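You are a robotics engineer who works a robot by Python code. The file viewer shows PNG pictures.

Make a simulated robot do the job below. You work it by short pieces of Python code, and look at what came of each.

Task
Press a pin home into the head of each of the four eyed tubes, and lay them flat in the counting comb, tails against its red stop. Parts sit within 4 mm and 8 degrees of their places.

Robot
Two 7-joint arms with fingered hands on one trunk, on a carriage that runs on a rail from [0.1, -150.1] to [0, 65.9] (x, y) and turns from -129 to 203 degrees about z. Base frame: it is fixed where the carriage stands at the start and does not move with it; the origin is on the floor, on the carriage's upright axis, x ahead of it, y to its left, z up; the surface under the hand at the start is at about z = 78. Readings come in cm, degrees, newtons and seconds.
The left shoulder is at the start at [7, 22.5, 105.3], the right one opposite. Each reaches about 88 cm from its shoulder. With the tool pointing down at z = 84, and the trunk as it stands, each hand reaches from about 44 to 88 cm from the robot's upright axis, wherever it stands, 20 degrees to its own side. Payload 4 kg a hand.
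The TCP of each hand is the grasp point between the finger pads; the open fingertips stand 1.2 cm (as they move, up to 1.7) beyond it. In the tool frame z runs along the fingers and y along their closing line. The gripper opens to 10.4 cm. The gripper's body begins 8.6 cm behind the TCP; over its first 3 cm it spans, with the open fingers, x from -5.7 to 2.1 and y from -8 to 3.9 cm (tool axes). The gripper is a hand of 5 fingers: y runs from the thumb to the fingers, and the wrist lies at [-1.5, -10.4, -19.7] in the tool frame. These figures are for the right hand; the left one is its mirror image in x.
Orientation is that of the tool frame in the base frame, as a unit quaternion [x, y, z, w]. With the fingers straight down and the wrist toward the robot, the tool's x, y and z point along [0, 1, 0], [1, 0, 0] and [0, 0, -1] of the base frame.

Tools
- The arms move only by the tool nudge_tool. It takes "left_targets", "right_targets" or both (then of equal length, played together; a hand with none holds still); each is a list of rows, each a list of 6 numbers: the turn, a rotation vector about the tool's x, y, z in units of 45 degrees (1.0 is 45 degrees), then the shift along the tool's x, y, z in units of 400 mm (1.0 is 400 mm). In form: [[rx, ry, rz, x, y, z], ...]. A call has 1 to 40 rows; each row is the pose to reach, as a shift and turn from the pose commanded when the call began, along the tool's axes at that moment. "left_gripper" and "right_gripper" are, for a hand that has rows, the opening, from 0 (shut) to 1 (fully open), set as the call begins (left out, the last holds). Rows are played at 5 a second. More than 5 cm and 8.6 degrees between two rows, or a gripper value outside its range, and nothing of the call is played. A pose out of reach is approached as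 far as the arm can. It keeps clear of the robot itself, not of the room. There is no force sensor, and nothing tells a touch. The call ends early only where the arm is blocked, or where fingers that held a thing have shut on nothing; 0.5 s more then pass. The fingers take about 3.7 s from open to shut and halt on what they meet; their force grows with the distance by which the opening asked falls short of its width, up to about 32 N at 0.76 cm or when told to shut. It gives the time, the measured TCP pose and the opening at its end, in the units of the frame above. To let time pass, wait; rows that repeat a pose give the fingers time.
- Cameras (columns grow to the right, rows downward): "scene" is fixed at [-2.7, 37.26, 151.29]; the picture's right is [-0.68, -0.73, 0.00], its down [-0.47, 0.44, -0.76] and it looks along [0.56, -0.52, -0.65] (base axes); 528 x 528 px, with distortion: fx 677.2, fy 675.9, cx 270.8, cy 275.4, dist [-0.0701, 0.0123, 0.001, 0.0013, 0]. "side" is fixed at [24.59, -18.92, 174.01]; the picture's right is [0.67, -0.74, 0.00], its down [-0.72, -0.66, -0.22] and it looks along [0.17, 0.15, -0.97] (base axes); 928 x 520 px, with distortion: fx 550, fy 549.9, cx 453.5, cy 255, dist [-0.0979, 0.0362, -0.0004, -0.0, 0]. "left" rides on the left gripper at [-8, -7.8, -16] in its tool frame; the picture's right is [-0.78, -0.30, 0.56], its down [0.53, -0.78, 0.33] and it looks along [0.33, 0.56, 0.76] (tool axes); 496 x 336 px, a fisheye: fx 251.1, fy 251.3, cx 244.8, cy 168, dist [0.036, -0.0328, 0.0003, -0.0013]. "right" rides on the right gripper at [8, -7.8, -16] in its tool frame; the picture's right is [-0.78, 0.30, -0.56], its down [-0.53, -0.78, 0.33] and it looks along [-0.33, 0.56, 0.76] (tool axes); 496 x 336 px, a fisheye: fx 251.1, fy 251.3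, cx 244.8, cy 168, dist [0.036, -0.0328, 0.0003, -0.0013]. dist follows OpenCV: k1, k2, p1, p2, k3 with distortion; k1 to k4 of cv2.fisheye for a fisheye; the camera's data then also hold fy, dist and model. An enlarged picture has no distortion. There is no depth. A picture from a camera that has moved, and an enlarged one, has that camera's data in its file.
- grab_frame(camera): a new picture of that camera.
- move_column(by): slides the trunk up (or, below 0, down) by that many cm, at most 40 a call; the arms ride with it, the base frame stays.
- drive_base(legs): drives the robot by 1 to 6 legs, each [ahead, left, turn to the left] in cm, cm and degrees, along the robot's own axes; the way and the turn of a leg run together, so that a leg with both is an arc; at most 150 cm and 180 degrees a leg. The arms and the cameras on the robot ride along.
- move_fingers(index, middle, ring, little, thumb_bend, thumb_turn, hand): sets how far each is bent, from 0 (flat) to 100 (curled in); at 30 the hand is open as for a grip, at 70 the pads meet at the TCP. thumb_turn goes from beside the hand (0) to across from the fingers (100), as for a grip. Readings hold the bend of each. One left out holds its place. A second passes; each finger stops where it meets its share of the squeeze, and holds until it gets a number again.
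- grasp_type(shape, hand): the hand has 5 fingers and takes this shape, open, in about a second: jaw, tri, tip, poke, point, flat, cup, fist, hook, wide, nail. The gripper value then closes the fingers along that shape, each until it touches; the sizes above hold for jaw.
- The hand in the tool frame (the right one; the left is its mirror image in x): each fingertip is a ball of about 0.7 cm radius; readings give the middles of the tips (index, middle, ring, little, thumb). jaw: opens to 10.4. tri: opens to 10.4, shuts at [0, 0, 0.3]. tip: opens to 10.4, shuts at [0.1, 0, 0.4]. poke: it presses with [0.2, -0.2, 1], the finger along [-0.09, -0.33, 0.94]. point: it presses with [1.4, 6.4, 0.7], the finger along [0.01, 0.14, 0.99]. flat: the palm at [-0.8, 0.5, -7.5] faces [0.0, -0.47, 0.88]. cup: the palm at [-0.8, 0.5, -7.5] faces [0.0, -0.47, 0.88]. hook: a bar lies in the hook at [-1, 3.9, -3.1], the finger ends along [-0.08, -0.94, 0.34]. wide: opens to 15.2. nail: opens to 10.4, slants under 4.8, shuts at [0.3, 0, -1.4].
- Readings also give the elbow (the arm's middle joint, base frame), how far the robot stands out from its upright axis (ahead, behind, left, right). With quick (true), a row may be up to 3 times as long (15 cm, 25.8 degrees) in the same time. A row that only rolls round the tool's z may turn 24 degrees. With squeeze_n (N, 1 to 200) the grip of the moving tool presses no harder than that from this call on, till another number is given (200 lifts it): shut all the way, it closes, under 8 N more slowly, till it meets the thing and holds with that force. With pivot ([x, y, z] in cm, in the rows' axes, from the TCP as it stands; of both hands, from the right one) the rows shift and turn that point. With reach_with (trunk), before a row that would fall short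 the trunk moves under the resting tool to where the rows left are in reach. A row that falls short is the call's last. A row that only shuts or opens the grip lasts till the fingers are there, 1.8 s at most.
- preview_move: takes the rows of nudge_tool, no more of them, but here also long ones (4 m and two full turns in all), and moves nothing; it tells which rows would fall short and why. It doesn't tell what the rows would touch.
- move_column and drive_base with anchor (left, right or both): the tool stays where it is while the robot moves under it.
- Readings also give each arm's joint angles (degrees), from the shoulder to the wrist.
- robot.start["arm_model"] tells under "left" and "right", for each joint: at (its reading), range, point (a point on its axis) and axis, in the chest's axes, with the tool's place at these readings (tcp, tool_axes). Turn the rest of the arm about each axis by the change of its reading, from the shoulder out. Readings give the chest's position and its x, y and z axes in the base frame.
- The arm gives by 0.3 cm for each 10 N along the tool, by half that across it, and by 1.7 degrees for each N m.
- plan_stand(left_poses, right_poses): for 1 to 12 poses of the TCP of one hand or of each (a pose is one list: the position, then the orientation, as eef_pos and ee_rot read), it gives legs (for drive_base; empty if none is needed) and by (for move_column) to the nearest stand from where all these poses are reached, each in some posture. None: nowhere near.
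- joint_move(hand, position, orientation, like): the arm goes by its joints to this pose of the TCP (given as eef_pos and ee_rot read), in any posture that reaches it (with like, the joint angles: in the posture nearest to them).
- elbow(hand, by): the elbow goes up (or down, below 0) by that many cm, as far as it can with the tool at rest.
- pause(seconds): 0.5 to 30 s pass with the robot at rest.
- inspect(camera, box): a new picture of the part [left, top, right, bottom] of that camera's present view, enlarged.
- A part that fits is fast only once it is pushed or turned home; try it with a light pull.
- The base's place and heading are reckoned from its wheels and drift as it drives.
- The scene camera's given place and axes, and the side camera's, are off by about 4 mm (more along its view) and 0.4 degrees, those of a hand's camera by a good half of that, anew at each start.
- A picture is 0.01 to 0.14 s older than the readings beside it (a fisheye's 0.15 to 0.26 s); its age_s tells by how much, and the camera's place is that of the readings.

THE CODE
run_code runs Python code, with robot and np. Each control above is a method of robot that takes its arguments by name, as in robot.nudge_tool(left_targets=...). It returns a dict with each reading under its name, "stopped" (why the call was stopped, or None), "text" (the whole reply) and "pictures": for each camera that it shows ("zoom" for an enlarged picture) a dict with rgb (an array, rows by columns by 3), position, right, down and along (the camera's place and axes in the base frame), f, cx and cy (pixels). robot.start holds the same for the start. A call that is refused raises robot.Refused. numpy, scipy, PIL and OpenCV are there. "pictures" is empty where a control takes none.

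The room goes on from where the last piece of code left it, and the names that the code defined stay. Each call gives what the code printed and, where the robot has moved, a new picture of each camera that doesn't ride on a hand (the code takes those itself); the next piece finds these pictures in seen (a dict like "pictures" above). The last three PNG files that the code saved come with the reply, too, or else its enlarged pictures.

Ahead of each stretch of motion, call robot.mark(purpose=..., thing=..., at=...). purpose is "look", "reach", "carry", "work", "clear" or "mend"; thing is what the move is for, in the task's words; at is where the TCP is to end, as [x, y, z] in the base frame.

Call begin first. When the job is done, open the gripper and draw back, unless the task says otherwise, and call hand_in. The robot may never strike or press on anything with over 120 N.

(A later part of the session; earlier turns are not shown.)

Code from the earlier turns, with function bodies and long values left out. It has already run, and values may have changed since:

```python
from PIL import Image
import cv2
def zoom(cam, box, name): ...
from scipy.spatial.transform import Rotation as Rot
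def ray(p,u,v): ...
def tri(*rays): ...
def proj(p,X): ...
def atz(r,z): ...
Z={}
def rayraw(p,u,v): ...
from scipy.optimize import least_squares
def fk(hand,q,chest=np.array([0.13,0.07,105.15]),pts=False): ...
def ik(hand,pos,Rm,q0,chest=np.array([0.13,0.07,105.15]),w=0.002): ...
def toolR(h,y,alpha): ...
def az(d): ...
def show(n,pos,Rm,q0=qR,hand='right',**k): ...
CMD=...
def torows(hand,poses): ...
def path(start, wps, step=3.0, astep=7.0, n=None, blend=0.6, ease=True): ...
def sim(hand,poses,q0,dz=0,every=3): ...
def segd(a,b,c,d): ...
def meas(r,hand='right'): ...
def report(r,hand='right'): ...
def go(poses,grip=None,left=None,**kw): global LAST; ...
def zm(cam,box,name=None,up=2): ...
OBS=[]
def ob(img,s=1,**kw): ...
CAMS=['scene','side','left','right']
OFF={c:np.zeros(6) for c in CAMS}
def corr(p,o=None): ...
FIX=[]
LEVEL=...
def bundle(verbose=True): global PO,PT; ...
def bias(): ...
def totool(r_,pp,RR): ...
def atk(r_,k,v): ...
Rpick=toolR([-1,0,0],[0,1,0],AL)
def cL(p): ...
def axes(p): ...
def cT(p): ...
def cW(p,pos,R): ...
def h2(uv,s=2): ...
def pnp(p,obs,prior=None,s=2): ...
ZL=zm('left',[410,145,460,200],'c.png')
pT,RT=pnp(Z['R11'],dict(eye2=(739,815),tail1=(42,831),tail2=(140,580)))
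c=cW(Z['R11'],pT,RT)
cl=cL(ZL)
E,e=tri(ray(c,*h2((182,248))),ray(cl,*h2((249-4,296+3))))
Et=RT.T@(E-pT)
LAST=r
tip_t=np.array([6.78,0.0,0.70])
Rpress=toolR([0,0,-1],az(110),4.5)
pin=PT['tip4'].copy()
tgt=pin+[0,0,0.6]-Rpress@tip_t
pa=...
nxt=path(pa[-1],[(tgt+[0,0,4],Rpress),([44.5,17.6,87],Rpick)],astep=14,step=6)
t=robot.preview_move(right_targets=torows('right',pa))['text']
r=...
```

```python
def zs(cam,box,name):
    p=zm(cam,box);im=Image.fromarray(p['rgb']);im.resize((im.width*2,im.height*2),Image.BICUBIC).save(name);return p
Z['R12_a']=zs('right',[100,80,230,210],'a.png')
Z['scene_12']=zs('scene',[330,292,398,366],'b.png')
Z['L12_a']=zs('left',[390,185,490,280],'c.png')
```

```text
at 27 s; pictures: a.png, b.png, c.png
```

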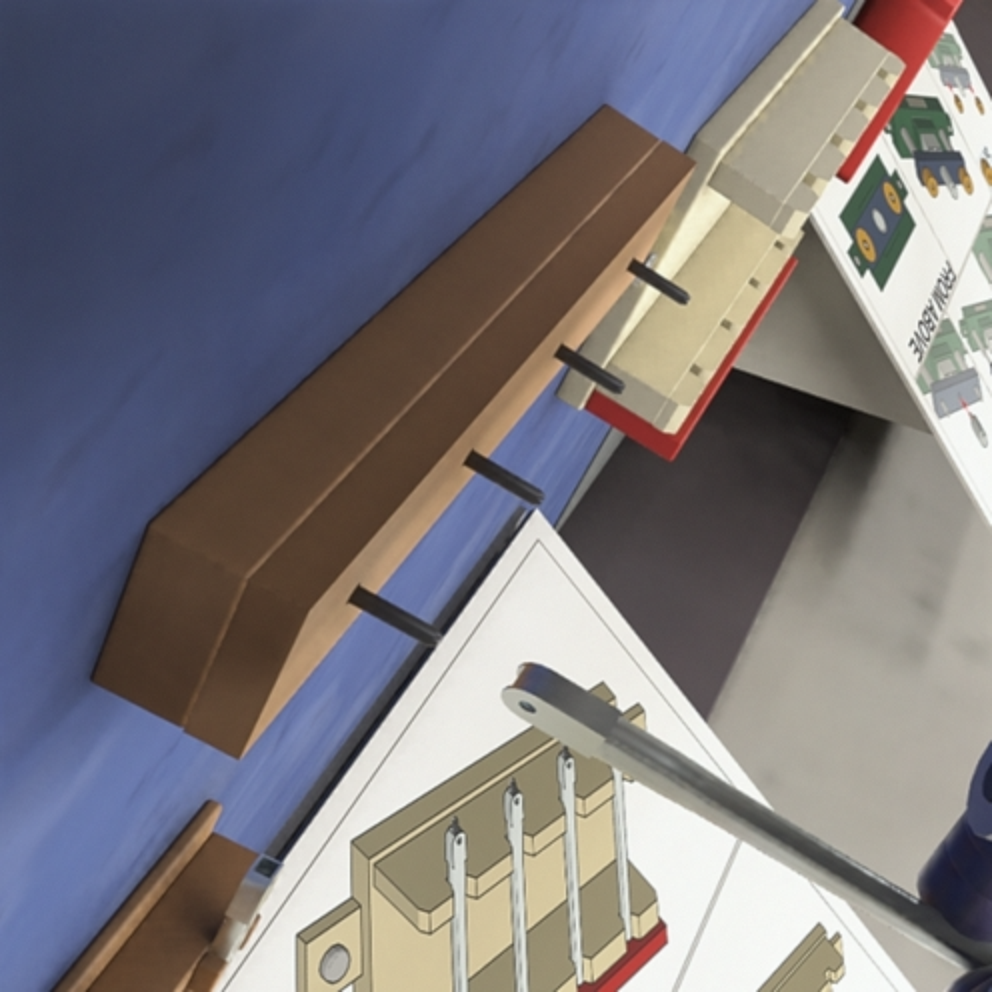

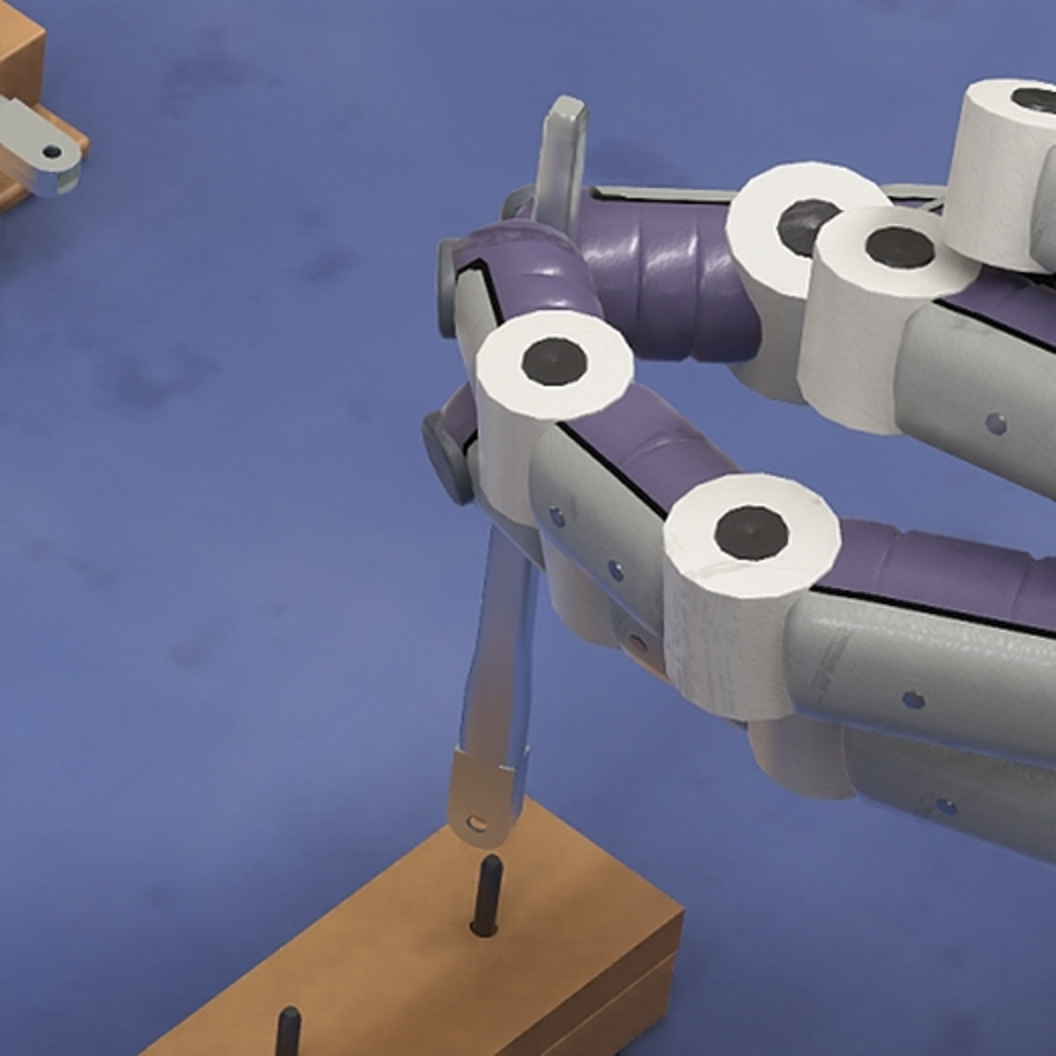

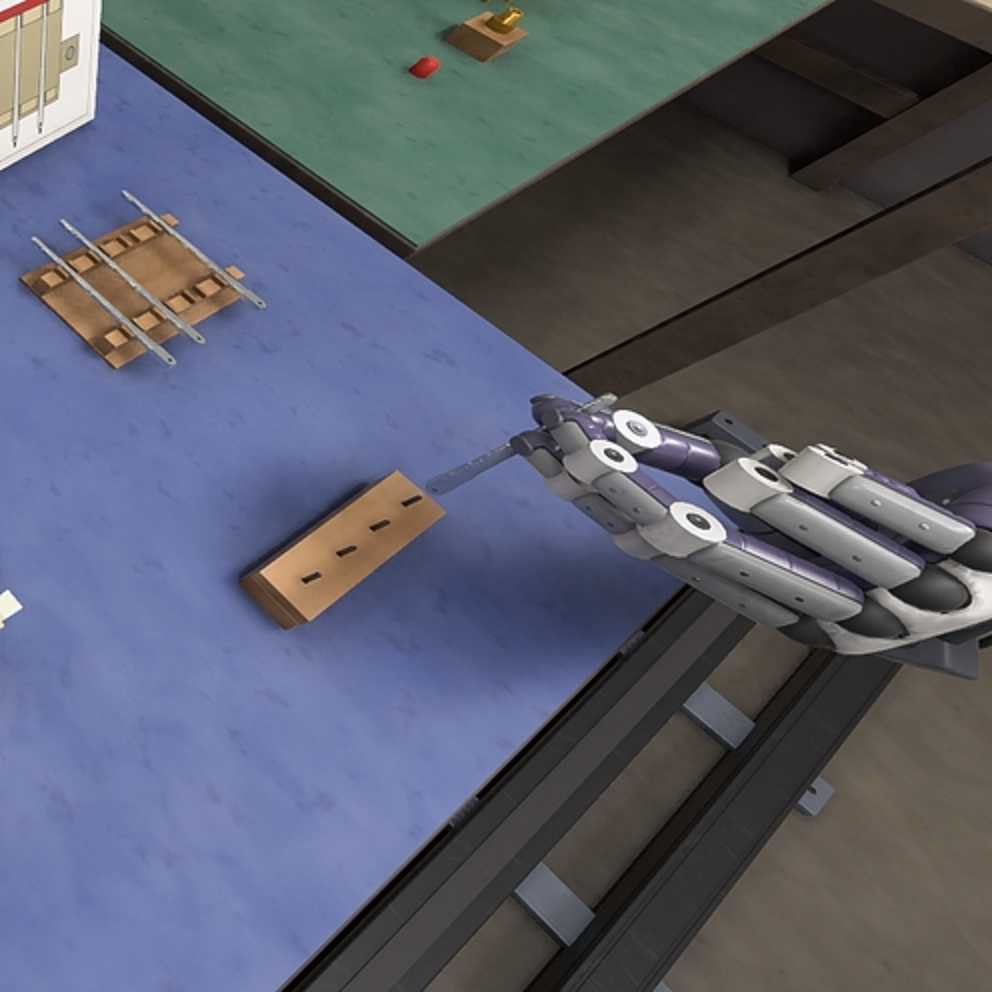

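```python
ob('R12_a',2,c2=(696,163),c3=(309,610),c4=(239,759),tip1=(688,299),tip2=(622,388),tip3=(542,498),tip4=(439,640),redR=(672,461),redL=(798,261))
ob('L12_a',2,c1=(260,571),c2=(304,622),c3=(446,512),c4=(397,470),tip1=(319,574),tip2=(355,547),tip3=(388,521),tip4=(420,497),eye1=(169,358),eye2=(198,338),rb1=(114,367),rb2=(20,279))
ob('scene_12',2,tip4=(491.5,859),tip3=(290,1011),c3=(685,909))
import inspect as _i
POSE_SIG=np.array([.08,.08,.08,.15,.15,.15])
def bundle(verbose=True):
    global PT,PO
    names=sorted({o[1] for o in OBS});X0=[tri(*[ray(Z[i],u,v) for i,m,u,v in OBS if m==n])[0] for n in names]
    poses=sorted({o[0].split('_')[0] for o in OBS if o[0][0] in 'LR'})
    def un(x): return {c:x[6*i:6*i+6] for i,c in enumerate(CAMS)},{c:x[24+6*i:30+6*i] for i,c in enumerate(poses)},dict(zip(names,x[24+6*len(poses):].reshape(-1,3)))
    def f(x):
        O,Pn,X=un(x);C={k:corr(Z[k],O[Z[k]['cam']]+Pn.get(k.split('_')[0],0)) for k in {o[0] for o in OBS}}
        r=[(proj(C[i],X[n])-(u,v))/0.7 for i,n,u,v in OBS]
        r+=[(proj(corr(Z[i],O['right']),Xf)-uv)/2.5 for i,Xf,uv in FIX]
        for c in CAMS: r.append(O[c]/(np.array([.3,.3,.6,.3,.3,.3]) if c[0]=='s' else np.array([.15,.15,.25,.17,.17,.17])))
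        for c in poses: r.append(Pn[c]/POSE_SIG)
        for L in LEVEL:
            z=np.array([X[n][2] for n in L]);r.append((z-z.mean())/0.015)
        r.append([(np.linalg.norm(X['tip1']-X['tip4'])-9)/0.02])
        return np.concatenate(r)
    s=least_squares(f,np.r_[np.zeros(24+6*len(poses)),np.ravel(X0)],loss='soft_l1',f_scale=2)
    O,PO,PT=un(s.x);OFF.update(O)
    res=s.fun[:2*len(OBS)].reshape(-1,2)*0.7
    print('rms',res.std(),[(o[:2],e.round(1)) for o,e in zip(OBS,res) if np.abs(e).max()>1.8])
    for c in CAMS: print(c,O[c])
    for c in poses: print(c,PO[c])
    if verbose:
        for n in names: print(n,PT[n])
bundle()
Z['R12_b']=zs('right',[128,138,183,193],'a.png')
Z['scene_12b']=zs('scene',[348,338,374,364],'b.png')
```

```text
rms 0.6166199816860143 [(('R12_a', 'redL'), array([-3.4,  5. ])), (('L12_a', 'c2'), array([ 2.2, -0.4]))]
scene [ 0.089 -0.393  0.336 -0.178 -0.109 -0.234]
side [ 0.029 -0.041  0.822  0.033  0.134  0.163]
left [-0.08   0.18   0.077  0.097  0.059 -0.028]
right [ 0.344  0.083 -0.269  0.044  0.096  0.059]
L0 [ 0.036  0.035  0.063  0.008 -0.016  0.008]
L1 [-0.071  0.006 -0.033  0.127  0.033 -0.017]
L12 [ 0.008  0.004 -0.019 -0.053  0.029 -0.012]
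R0 [-0.053 -0.036  0.014  0.043  0.053  0.062]
R1 [-0.051  0.013  0.047  0.032 -0.055  0.031]
R12 [ 0.199  0.132 -0.107 -0.123  0.024 -0.04 ]
c1 [38.239 -6.847 79.46 ]
c2 [35.851 -6.869 79.465]
c3 [ 35.849 -19.258  79.461]
c4 [ 38.245 -19.252  79.47 ]
eye1 [ 47.581 -13.54   79.663]
eye2 [ 47.775 -16.547  79.659]
eye3 [ 56.539 -19.552  79.666]
eye4 [ 47.775 -22.551  79.659]
rb1 [ 48.695 -11.782  78.097]
rb2 [ 55.404 -11.788  78.105]
redL [50.537 19.297 81.468]
redLf [49.843 19.28  81.465]
redR [50.587  6.566 81.453]
redRf [49.876  6.569 81.459]
screwL [45.03  20.746 78.669]
screwR [45.03   5.143 78.658]
tabL1 [46.195 21.706 78.312]
tabL2 [43.854 21.689 78.316]
tabR1 [46.18   4.168 78.314]
tabR2 [43.875  4.16  78.315]
tail1 [ 56.857 -13.537  79.564]
tail2 [ 57.04  -16.528  79.58 ]
tail3 [ 47.307 -19.562  79.573]
tail4 [ 57.059 -22.545  79.527]
tip1 [37.052 -8.556 80.484]
tip2 [ 37.05  -11.558  80.478]
tip3 [ 37.055 -14.552  80.48 ]
tip4 [ 37.057 -17.55   80.477]
at 27 s; pictures: a.png, b.png
```

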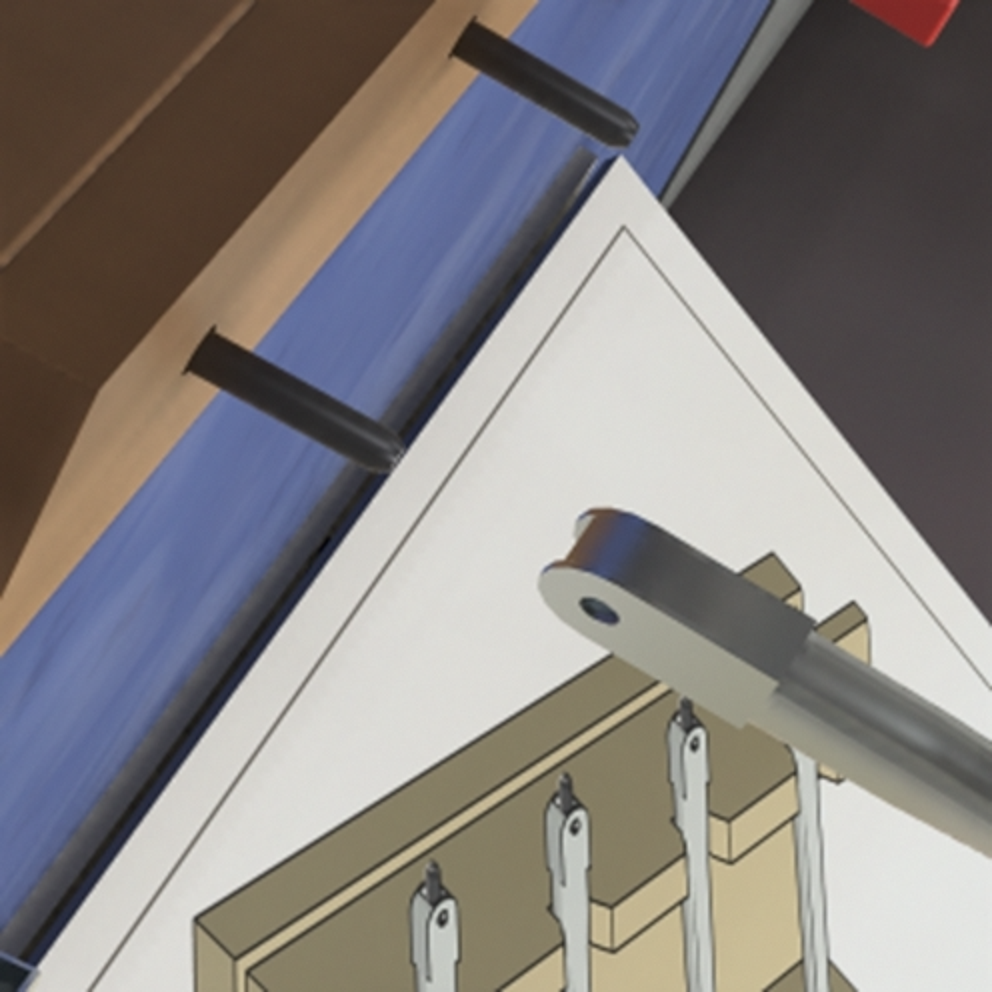

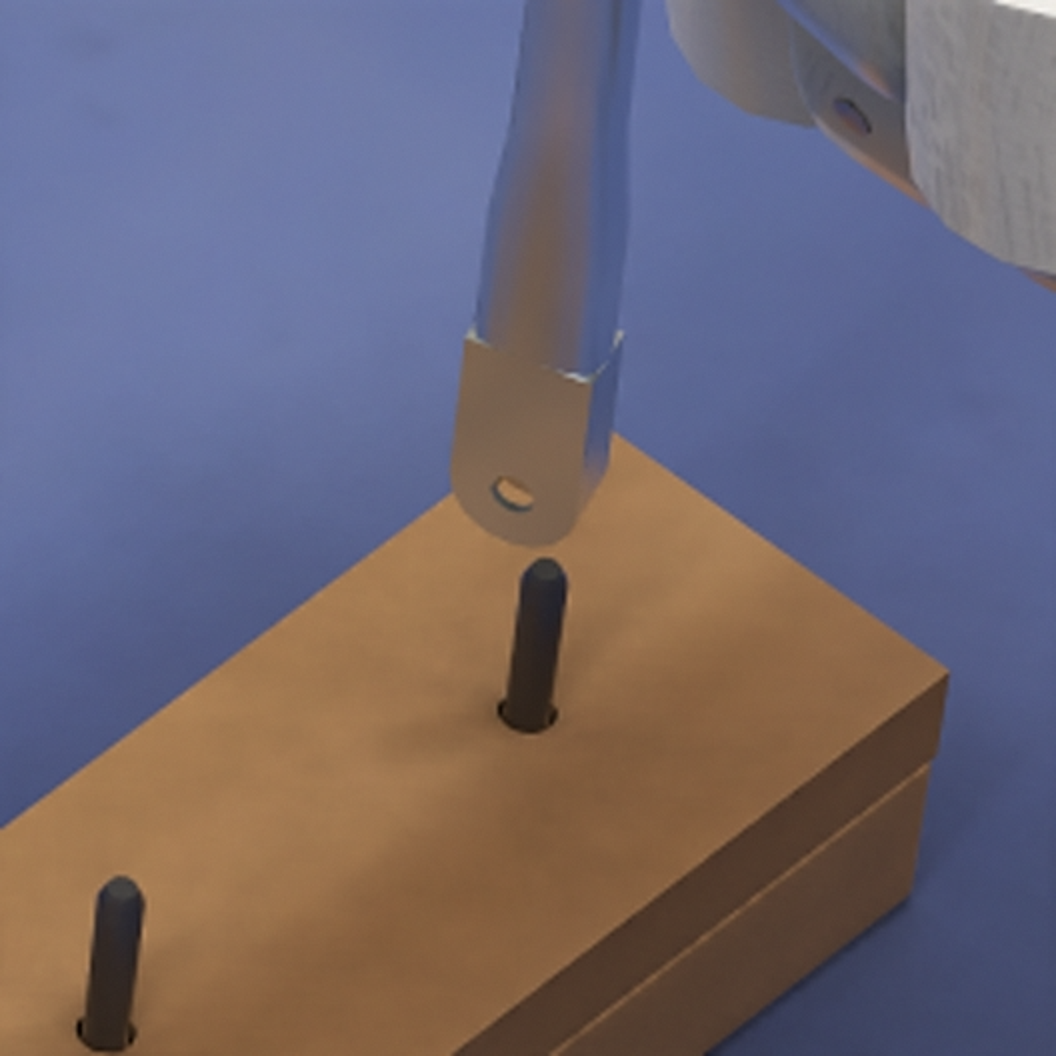

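```python
OBS[:]=[(i,'redLf' if (i,n)==('R12_a','redL') else n,u,v) for i,n,u,v in OBS]
bundle(False)
def anchor(c,pairs):
    d=np.mean([h2(uv)-proj(c,X) for X,uv in pairs],axis=0);q=dict(c);q['cx']+=d[0];q['cy']+=d[1]
    print('anchor',d,[(h2(uv)-proj(q,X)).round(1) for X,uv in pairs]);return q
DIM=dict(T=0.38,W=0.6,H=1.2,L=9.6)
def fit_tube(feats,m0,Rt0,free=False):
    # tube frame: columns a (toward the tail), n (eye axis), w=a x n; feats: (cam, kind, signs, uv)
    def un(x):
        D=dict(DIM)
        if free: D.update(T=x[6],W=x[7],H=x[8])
        return m0+x[:3],Rot.from_rotvec(np.radians(x[3:6])).as_matrix()@Rt0,D
    def f(x):
        m,R,D=un(x);r=[]
        for c,k,s,uv in feats:
            uv=h2(uv)
            if k=='line':
                A,B=proj(c,m),proj(c,m+R[:,0]*4);d=(B-A)/np.linalg.norm(B-A);e=uv-A;r.append([d[0]*e[1]-d[1]*e[0]]);continue
            loc={'eye':lambda:[0.3,s*D['T']/2,0],'cor':lambda:[D['H'],s[0]*D['T']/2,s[1]*D['W']/2],'tail':lambda:[D['L'],0,0],'ax':lambda:[s,0,0]}[k]()
            r.append(proj(c,m+R@np.array(loc))-uv)
        r.append(x[:3]/1.0);r.append(x[3:6]/8)
        return np.concatenate(r)
    s=least_squares(f,np.r_[np.zeros(6),[DIM['T'],DIM['W'],DIM['H']] if free else []]);m,R,D=un(s.x)
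    print('res',s.fun[:-6].round(1),D if free else '');print('mouth',m,'axis',R[:,0],'n',R[:,1])
    if free: DIM.update(D)
    return m,R
def frame(a,n):
    a=np.array(a,float);a/=np.linalg.norm(a);n=np.array(n,float);n=n-a*(n@a);n/=np.linalg.norm(n);return np.c_[a,n,np.cross(a,n)]
ZB=np.mean([PT['c%d'%i][2] for i in (1,2,3,4)])
cr=corr(Z['R12_b'],OFF['right']+PO['R12']);cra=corr(Z['R12_a'],OFF['right']+PO['R12']);cs=corr(Z['scene_12b']);csa=corr(Z['scene_12'])
tipX,e=tri(ray(cr,*h2((398,459))),ray(cs,*h2((545,570))));holeX,e2=tri(ray(cr,*h2((199,351))),ray(cs,*h2((528,714))));print(tipX,e,holeX,e2,ZB,PT['tip4'])
cr=anchor(cr,[(tipX,(398,459)),(holeX,(199,351))]);cs=anchor(cs,[(tipX,(545,570)),(holeX,(528,714))])
# w = up x y_t points back to the hand
m,Rt=fit_tube([(cr,'eye',-1,(598,610)),(cr,'cor',(1,1),(816,622)),(cr,'cor',(-1,1),(778,688)),(cr,'cor',(-1,-1),(746,726)),(cra,'line',0,(900,903)),
 (cs,'eye',1,(512,494)),(cs,'cor',(1,-1),(466,339)),(cs,'cor',(1,1),(588,382)),(cs,'cor',(-1,1),(625,330)),(csa,'tail',0,(568,107))],tipX+[0,0,0.7],frame([0,0,1],az(110)),free=True)
print(m-tipX)
def tool_from_cam(c,p):
    t=cT(p);R=axes(c)@axes(t).T;return c['position']-R@t['position'],Rot.from_matrix(R).as_matrix()
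pT,RT=tool_from_cam(cra,Z['R12_a']);print(pT,CMD['right'][0],'tip_t',RT.T@(m-pT),RT.T@Rt[:,0])
```

```text
rms 0.48193330831462794 [(('L12_a', 'c2'), array([ 2.2, -0.4]))]
scene [ 0.052 -0.366  0.365 -0.169 -0.073 -0.178]
side [ 0.002 -0.037  0.848  0.031  0.155  0.229]
left [-0.072  0.164  0.114  0.111  0.087  0.021]
right [ 0.313  0.114 -0.253  0.109  0.175  0.109]
L0 [0.04  0.036 0.064 0.019 0.002 0.024]
L1 [-0.074 -0.001 -0.03   0.129  0.035 -0.001]
L12 [ 0.008  0.007 -0.019 -0.056  0.029 -0.007]
R0 [-0.054 -0.021 -0.003 -0.03   0.014  0.066]
R1 [-0.038  0.008  0.047  0.03  -0.04   0.027]
R12 [ 0.135  0.15  -0.08  -0.005  0.089 -0.003]
[ 37.043 -17.559  80.447] [0.009211315422364823, 0.009211315422378599] [ 37.039 -17.565  79.447] [0.016157476597840555, 0.016157476597850336] 79.44052242662158 [ 37.047 -17.556  80.45 ]
anchor [0.342 1.2  ] [array([-0.1, -0.4]), array([0.1, 0.4])]
anchor [-0.175  1.105] [array([-0. , -0.4]), array([0. , 0.4])]
res [ -5.3  -7.2   1.9 -22.1  -5.6 -10.1  -4.7  -9.9   7.4   0.3 -10.1   0.9  -7.5  -0.   -9.8   0.7 -22.2  -0.1  -3.3] {'T': np.float64(0.5492543460311704), 'W': np.float64(0.5934159905457355), 'H': np.float64(1.18196758241191), 'L': 9.6}
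mouth [ 37.069 -17.356  81.206] axis [ 0.01  -0.001  1.   ] n [-0.374  0.927  0.004]
[0.026 0.203 0.759]
[ 36.934 -17.705  88.077] [ 36.888 -17.698  87.972] tip_t [6.831 0.277 0.785] [-0.998 -0.004 -0.069]
at 27 s; pictures: none, as the robot has not moved
```

```python
print(Z['R12_b']['age_s'],Z['scene_12b']['age_s'])
r=robot.pause(seconds=0.5);LAST=r;report(r)
Z['R13_b']=zs('right',[128,138,183,193],'a.png')
Z['scene_13b']=zs('scene',[348,338,374,364],'b.png')
```

```text
0.246 0.024
right t 27.4 stopped None pos [ 37.03 -17.72  87.95] err [ 0.142 -0.022 -0.022] rot err [-0.185 -0.004  0.225] w 0.01
  q [56.6, 84.0, -115.8, 131.4, 55.7, 34.3, -99.7] elbow [11.13, -56.09, 111.37] chest [0.23, -0.03, 115.3] tips [[0.96, 0.65, 0.41], [-0.87, 0.61, 0.46], [0.0, -0.77, 0.29]] [70.0, 70.0, 100.0, 100.0, 70.0, 100.0]
at 27 s; pictures: scene, side, a.png, b.png
```

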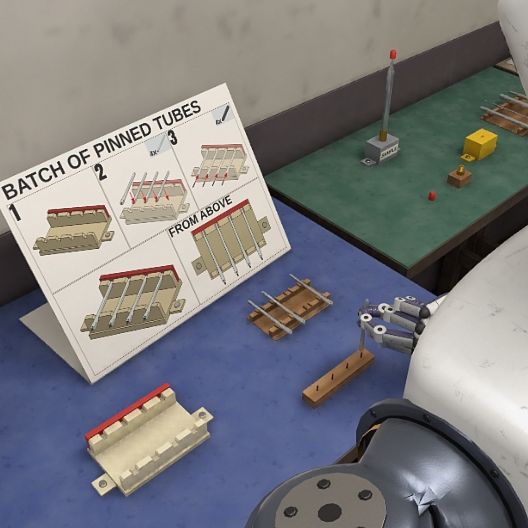

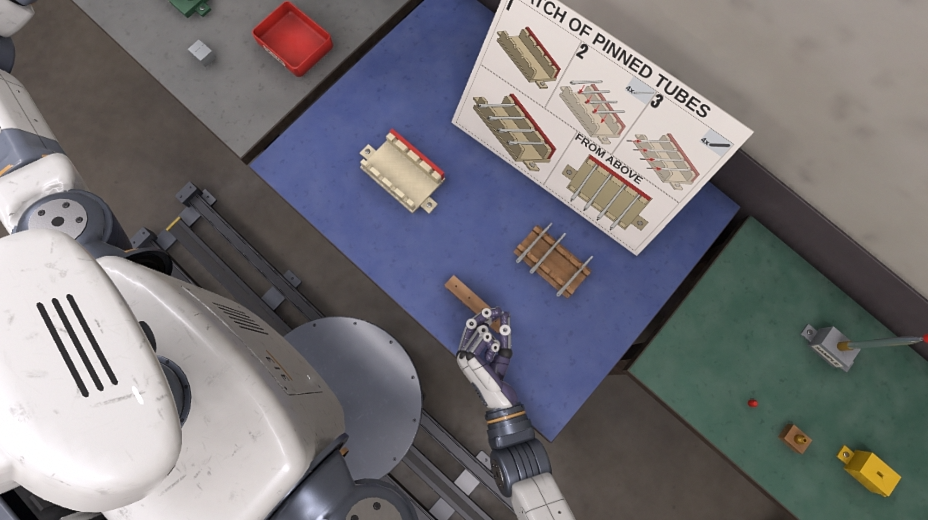

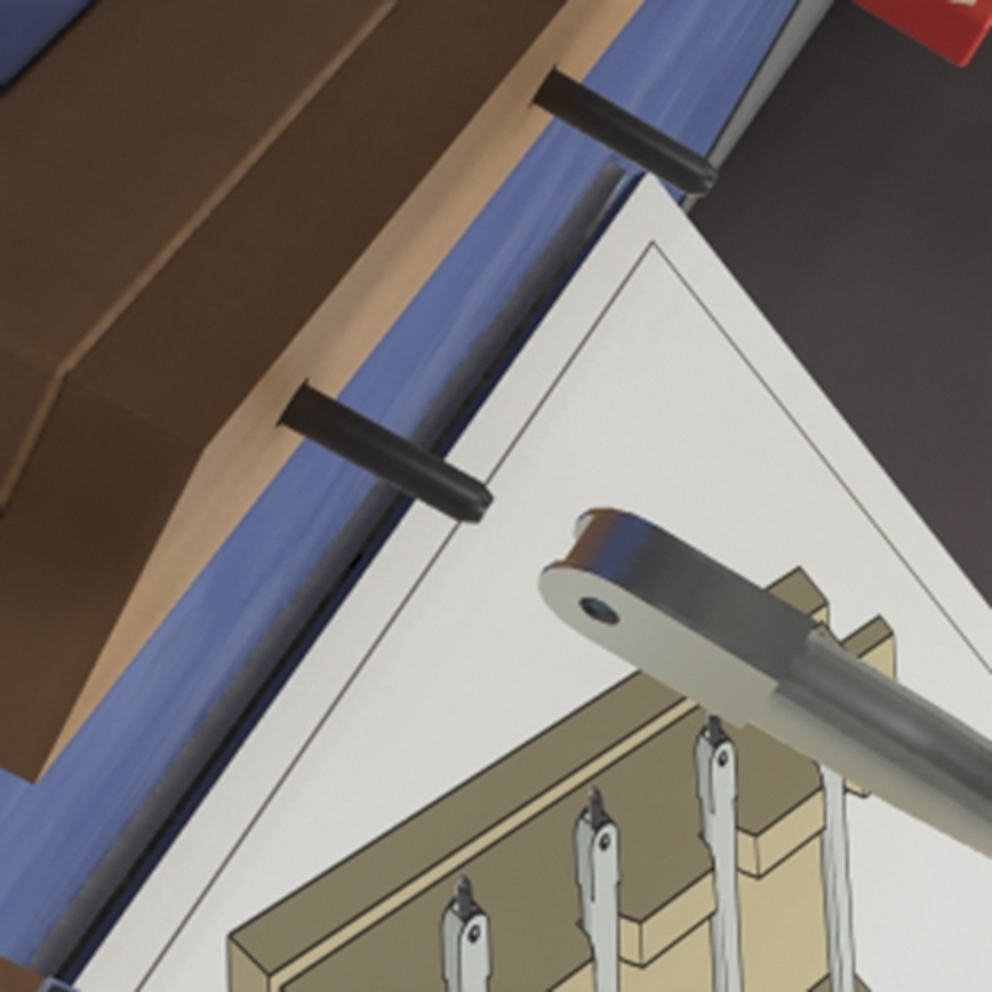

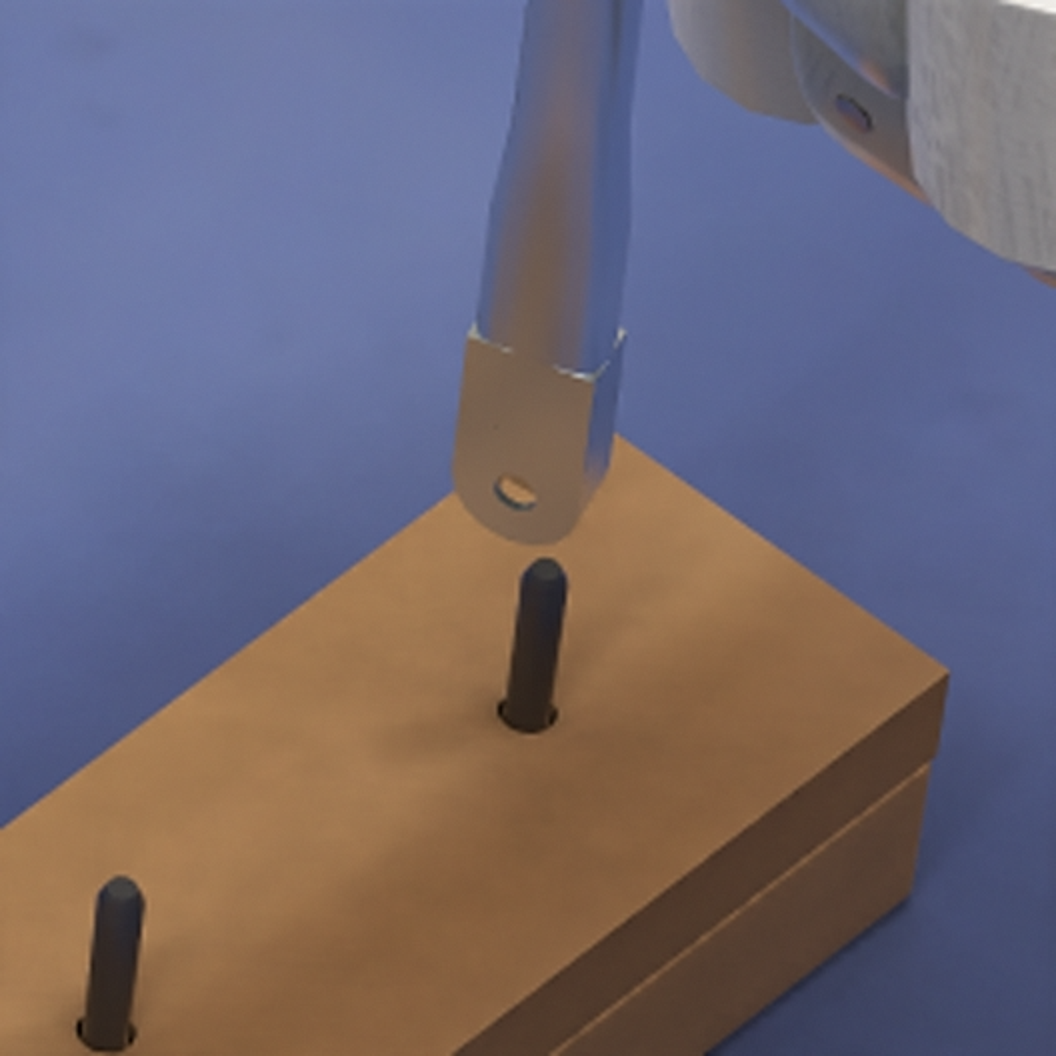

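```python
Z['R13_a']=zs('right',[100,80,230,210],'a.png')
Z['L12_comb']=zs('left',[305,240,395,325],'b.png')
Z['L13_a']=zm('left',[390,185,490,280]);Z['L13_comb']=Z.pop('L12_comb')
print(np.abs(Z['L13_a']['rgb'][150:400,:150].astype(int)-Z['L12_a']['rgb'][150:400,:150]).mean(), cv2.phaseCorrelate(np.float32(Z['L13_a']['rgb'][50:330,:200,0]),np.float32(Z['L12_a']['rgb'][50:330,:200,0])))
```

```text
15.857973333333334 ((-0.025057192272811335, -0.15595846525781099), 1.0014607856008741)
at 27 s; pictures: a.png, b.png
```

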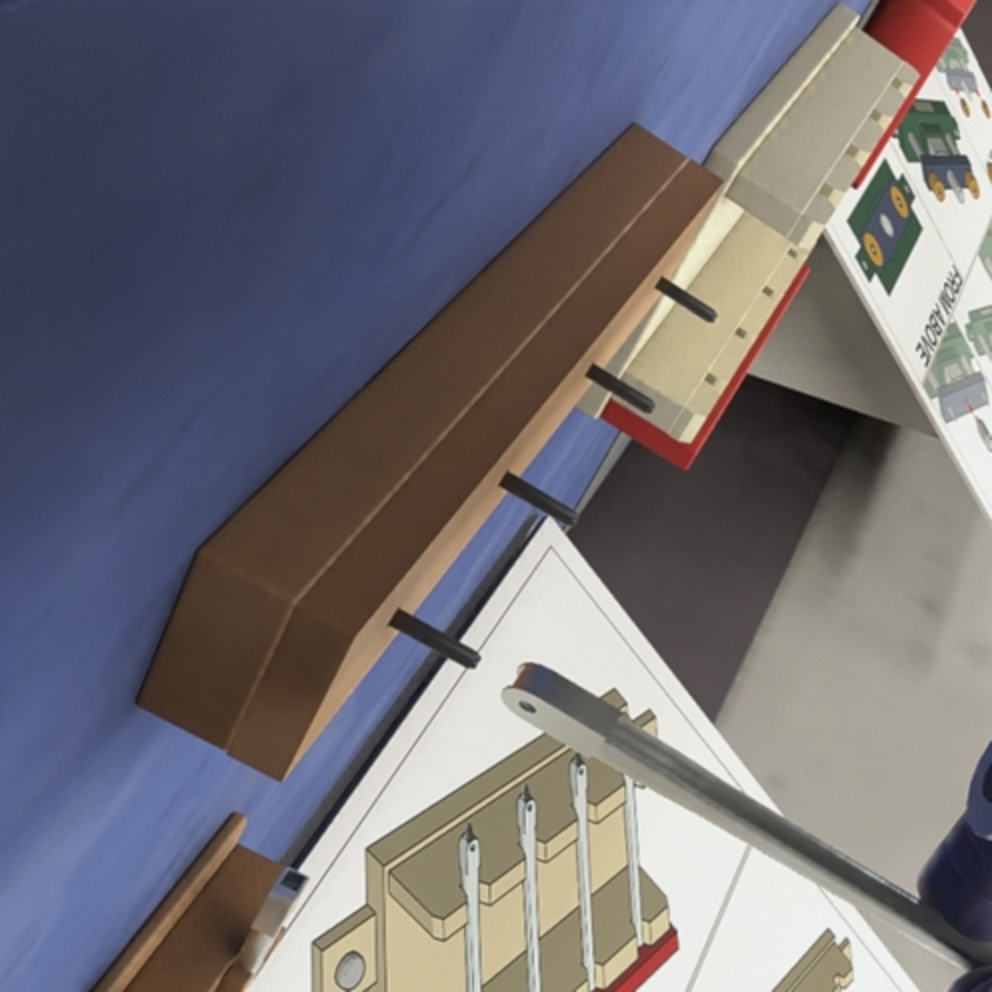

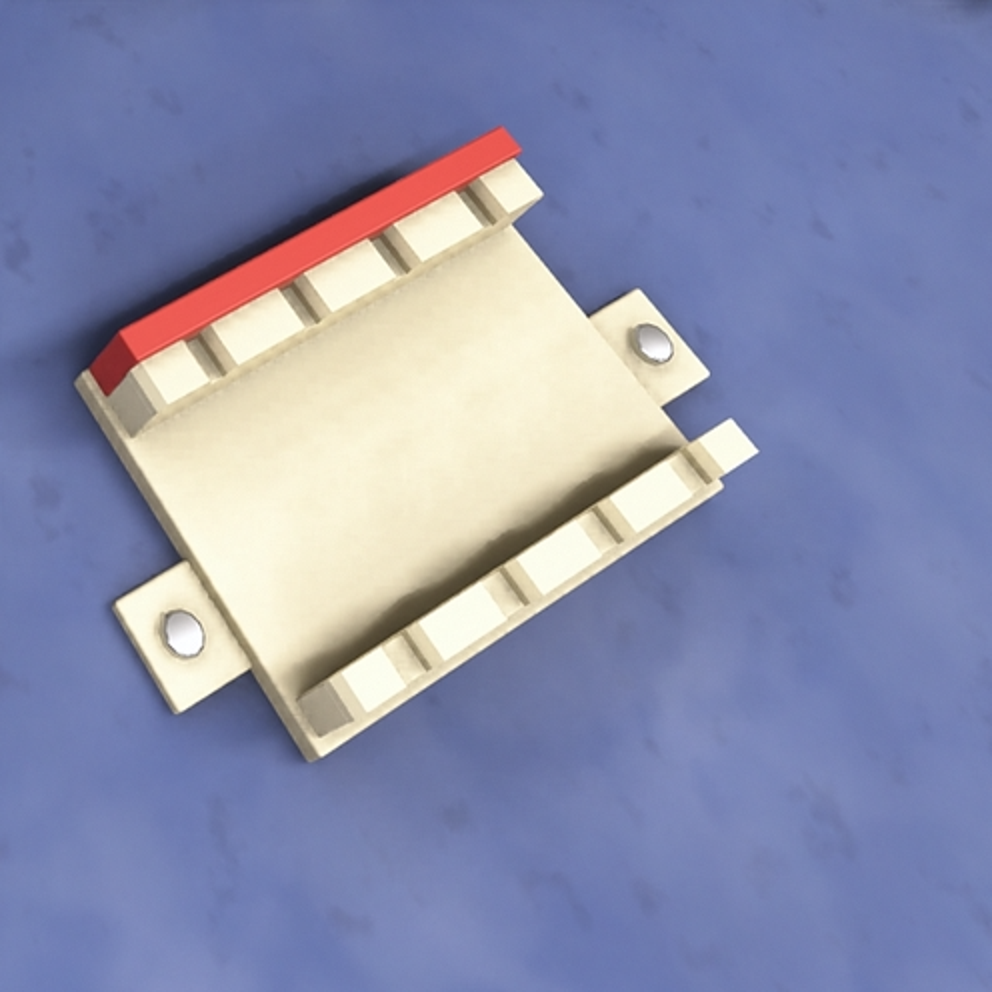

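```python
OBS[:]=[(('L13_a' if i=='L12_a' else i),n,u,v) for i,n,u,v in OBS if i!='R12_a' and (i,n)!=('L12_a','c2')]
ob('R13_a',2,c2=(723,181),c3=(355,635),c4=(282,781),tip1=(715,317),tip2=(653,408),tip3=(576,519),tip4=(478,662),redR=(687,470),redLf=(810,269))
ob('L13_comb',2,screwL=(184,632),screwR=(654,343),redL=(120,332),redR=(502,126),redLf=(138,360),redRf=(522,150),tabL1=(115,603),tabL2=(179,712),tabR1=(638,289),tabR2=(710,373))
ob('R9_wide',2,eye1=(771,797),eye2=(798,596),tail1=(200,608),tail2=(285,385),rb1=(633,897),rb2=(219,779))
LOOSE={'R1':4,'L1':3}
def bundle(verbose=True):
    global PT,PO
    names=sorted({o[1] for o in OBS});X0=[tri(*[ray(Z[i],u,v) for i,m,u,v in OBS if m==n])[0] for n in names]
    poses=sorted({o[0].split('_')[0] for o in OBS if o[0][0] in 'LR'})
    def un(x): return {c:x[6*i:6*i+6] for i,c in enumerate(CAMS)},{c:x[24+6*i:30+6*i] for i,c in enumerate(poses)},dict(zip(names,x[24+6*len(poses):].reshape(-1,3)))
    def f(x):
        O,Pn,X=un(x);C={k:corr(Z[k],O[Z[k]['cam']]+Pn.get(k.split('_')[0],0)) for k in {o[0] for o in OBS}}
        r=[(proj(C[i],X[n])-(u,v))/0.7 for i,n,u,v in OBS]
        r+=[(proj(corr(Z[i],O['right']),Xf)-uv)/2.5 for i,Xf,uv in FIX]
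        for c in CAMS: r.append(O[c]/(np.array([.3,.3,.6,.3,.3,.3]) if c[0]=='s' else np.array([.15,.15,.25,.17,.17,.17])))
        for c in poses: r.append(Pn[c]/POSE_SIG/LOOSE.get(c,1))
        for L in LEVEL:
            z=np.array([X[n][2] for n in L]);r.append((z-z.mean())/0.015)
        r.append([(np.linalg.norm(X['tip1']-X['tip4'])-9)/0.02])
        return np.concatenate(r)
    s=least_squares(f,np.r_[np.zeros(24+6*len(poses)),np.ravel(X0)],loss='soft_l1',f_scale=2)
    O,PO,PT=un(s.x);OFF.update(O)
    res=s.fun[:2*len(OBS)].reshape(-1,2)*0.7
    print('rms',res.std(),[(o[:2],e.round(1)) for o,e in zip(OBS,res) if np.abs(e).max()>1.8])
    for c in CAMS: print(c,O[c])
    for c in poses: print(c,PO[c])
    if verbose:
        for n in names: print(n,PT[n])
bundle()
ZB=np.mean([PT['c%d'%i][2] for i in (1,2,3,4)])
LP=corr(Z['L13_a'],OFF['left']+PO['L13'])
cr=corr(Z['R13_b'],OFF['right']+PO['R13']);cra=corr(Z['R13_a'],OFF['right']+PO['R13']);cs=corr(Z['scene_13b']);csa=corr(Z['scene_12'])
tipX=PT['tip4'];holeX=np.r_[tipX[:2],ZB]
cr=anchor(cr,[(tipX,(487,508)),(holeX,(293,403))]);cs=anchor(cs,[(tipX,(545,570)),(holeX,(528,714))])
DIM=dict(T=0.36,W=0.6,H=1.2,L=9.6)
m,Rt=fit_tube([(cr,'eye',-1,(598,610)),(cr,'cor',(1,1),(816,622)),(cr,'cor',(-1,1),(778,688)),(cr,'cor',(-1,-1),(746,726)),(cra,'line',0,(900,903)),
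 (cs,'eye',1,(515,491)),(cs,'cor',(1,-1),(469,336)),(cs,'cor',(1,1),(591,379)),(cs,'cor',(-1,1),(627,328)),(csa,'tail',0,(569,106))],tipX+[0,0,0.5],frame([0,0,1],az(110)),free=True)
print(m-tipX)
pT,RT=tool_from_cam(cra,Z['R13_a']);print(pT,CMD['right'][0],'tip_t',RT.T@(m-pT),RT.T@Rt[:,0])
```

```text
rms 0.4350326805337247 []
scene [ 0.011 -0.502  0.296 -0.154 -0.064 -0.244]
side [-0.024 -0.11   0.725  0.019  0.189  0.19 ]
left [-0.056  0.055  0.039  0.082  0.065  0.048]
right [ 0.298  0.072 -0.4    0.099  0.217  0.037]
L0 [ 0.016  0.037  0.055 -0.008 -0.045  0.029]
L1 [-0.117  0.021 -0.033  0.173  0.102 -0.103]
L13 [-0.019 -0.023 -0.047  0.052  0.086  0.019]
R0 [-0.008 -0.051 -0.016  0.022  0.067  0.106]
R1 [-0.023 -0.016  0.027  0.143 -0.031  0.078]
R13 [-0.048  0.07  -0.055 -0.01  -0.03  -0.002]
R9 [ 0.076  0.032  0.032  0.02   0.049 -0.068]
c1 [38.27  -6.867 79.642]
c2 [35.875 -6.888 79.652]
c3 [ 35.877 -19.274  79.645]
c4 [ 38.27  -19.266  79.654]
eye1 [ 47.603 -13.561  79.846]
eye2 [ 47.792 -16.561  79.846]
eye3 [ 56.551 -19.573  79.852]
eye4 [ 47.789 -22.565  79.845]
rb1 [ 48.714 -11.805  78.28 ]
rb2 [ 55.427 -11.82   78.283]
redL [50.596 19.247 81.606]
redLf [49.894 19.239 81.606]
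redR [50.609  6.539 81.6  ]
redRf [49.909  6.539 81.602]
screwL [45.076 20.701 78.819]
screwR [45.063  5.116 78.809]
tabL1 [46.24  21.661 78.463]
tabL2 [43.901 21.649 78.465]
tabR1 [46.217  4.141 78.465]
tabR2 [43.911  4.131 78.468]
tail1 [ 56.87  -13.563  79.747]
tail2 [ 57.054 -16.551  79.761]
tail3 [ 47.322 -19.577  79.763]
tail4 [ 57.067 -22.565  79.718]
tip1 [37.077 -8.57  80.666]
tip2 [ 37.076 -11.57   80.665]
tip3 [ 37.082 -14.565  80.664]
tip4 [ 37.084 -17.565  80.661]
anchor [0.536 1.114] [array([-0.9, -1. ]), array([0.9, 1. ])]
anchor [0.785 0.828] [array([-0.5,  0.2]), array([ 0.5, -0.2])]
res [ 0.6  1.6  0.4  2.2  1.  -0.8 -0.3  1.9 -2.   0.2  1.4  0.3  1.   1.2  1.2 -2.1  1.4  0.1  1. ] {'T': np.float64(0.3772487678468399), 'W': np.float64(0.6232362848703984), 'H': np.float64(1.193879551281767), 'L': 9.6}
mouth [ 37.178 -17.468  81.048] axis [ 0.02  -0.016  1.   ] n [-0.337  0.941  0.022]
[0.094 0.097 0.388]
[ 37.021 -17.66   87.885] [ 36.888 -17.698  87.972] tip_t [6.797 0.13  0.765] [-0.997 -0.022 -0.068]
at 27 s; pictures: none, as the robot has not moved
```

```python
def align_cmd(m,a,goal,pT):
    v=np.cross(a,[0,0,1]);dR=Rot.from_rotvec(v).as_matrix()
    newT=goal+dR@(pT-m)
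    return CMD['right'][0]+(newT-pT),dR@CMD['right'][1]
def settle():
    global LAST
    LAST=robot.pause(seconds=0.5);report(LAST)
pn,Rn=align_cmd(m,Rt[:,0],tipX+[0,0,0.1],pT);print(pn-CMD['right'][0])
robot.mark(purpose='work',thing='pin into the head of the eyed tube',at=list(map(float,pn-[0,0,1.1])))
r=go([(pn,Rn)]);settle()
Z['R14_b']=zs('right',[128,138,183,193],'a.png')
Z['scene_14b']=zs('scene',[348,338,374,364],'b.png')
```

```text
[-0.231  0.011 -0.29 ]
right t 28.1 stopped None pos [ 36.68 -17.64  87.6 ] err [ 0.022  0.047 -0.082] rot err [0.346 0.006 0.164] w 0.01
  q [55.7, 83.5, -116.0, 131.0, 56.0, 35.3, -102.0] elbow [11.34, -55.97, 111.43] chest [0.23, -0.03, 115.3] tips [[0.96, 0.65, 0.41], [-0.87, 0.61, 0.46], [0.0, -0.77, 0.29]] [70.0, 70.0, 100.0, 100.0, 70.0, 100.0]
right t 28.6 stopped None pos [ 36.68 -17.64  87.59] err [ 0.022  0.047 -0.092] rot err [0.346 0.006 0.164] w 0.01
  q [55.7, 83.5, -116.0, 131.0, 56.0, 35.3, -102.0] elbow [11.34, -55.97, 111.43] chest [0.22, -0.03, 115.3] tips [[0.96, 0.65, 0.41], [-0.87, 0.61, 0.46], [0.0, -0.77, 0.29]] [70.0, 70.0, 100.0, 100.0, 70.0, 100.0]
at 29 s; pictures: scene, side, a.png, b.png
```

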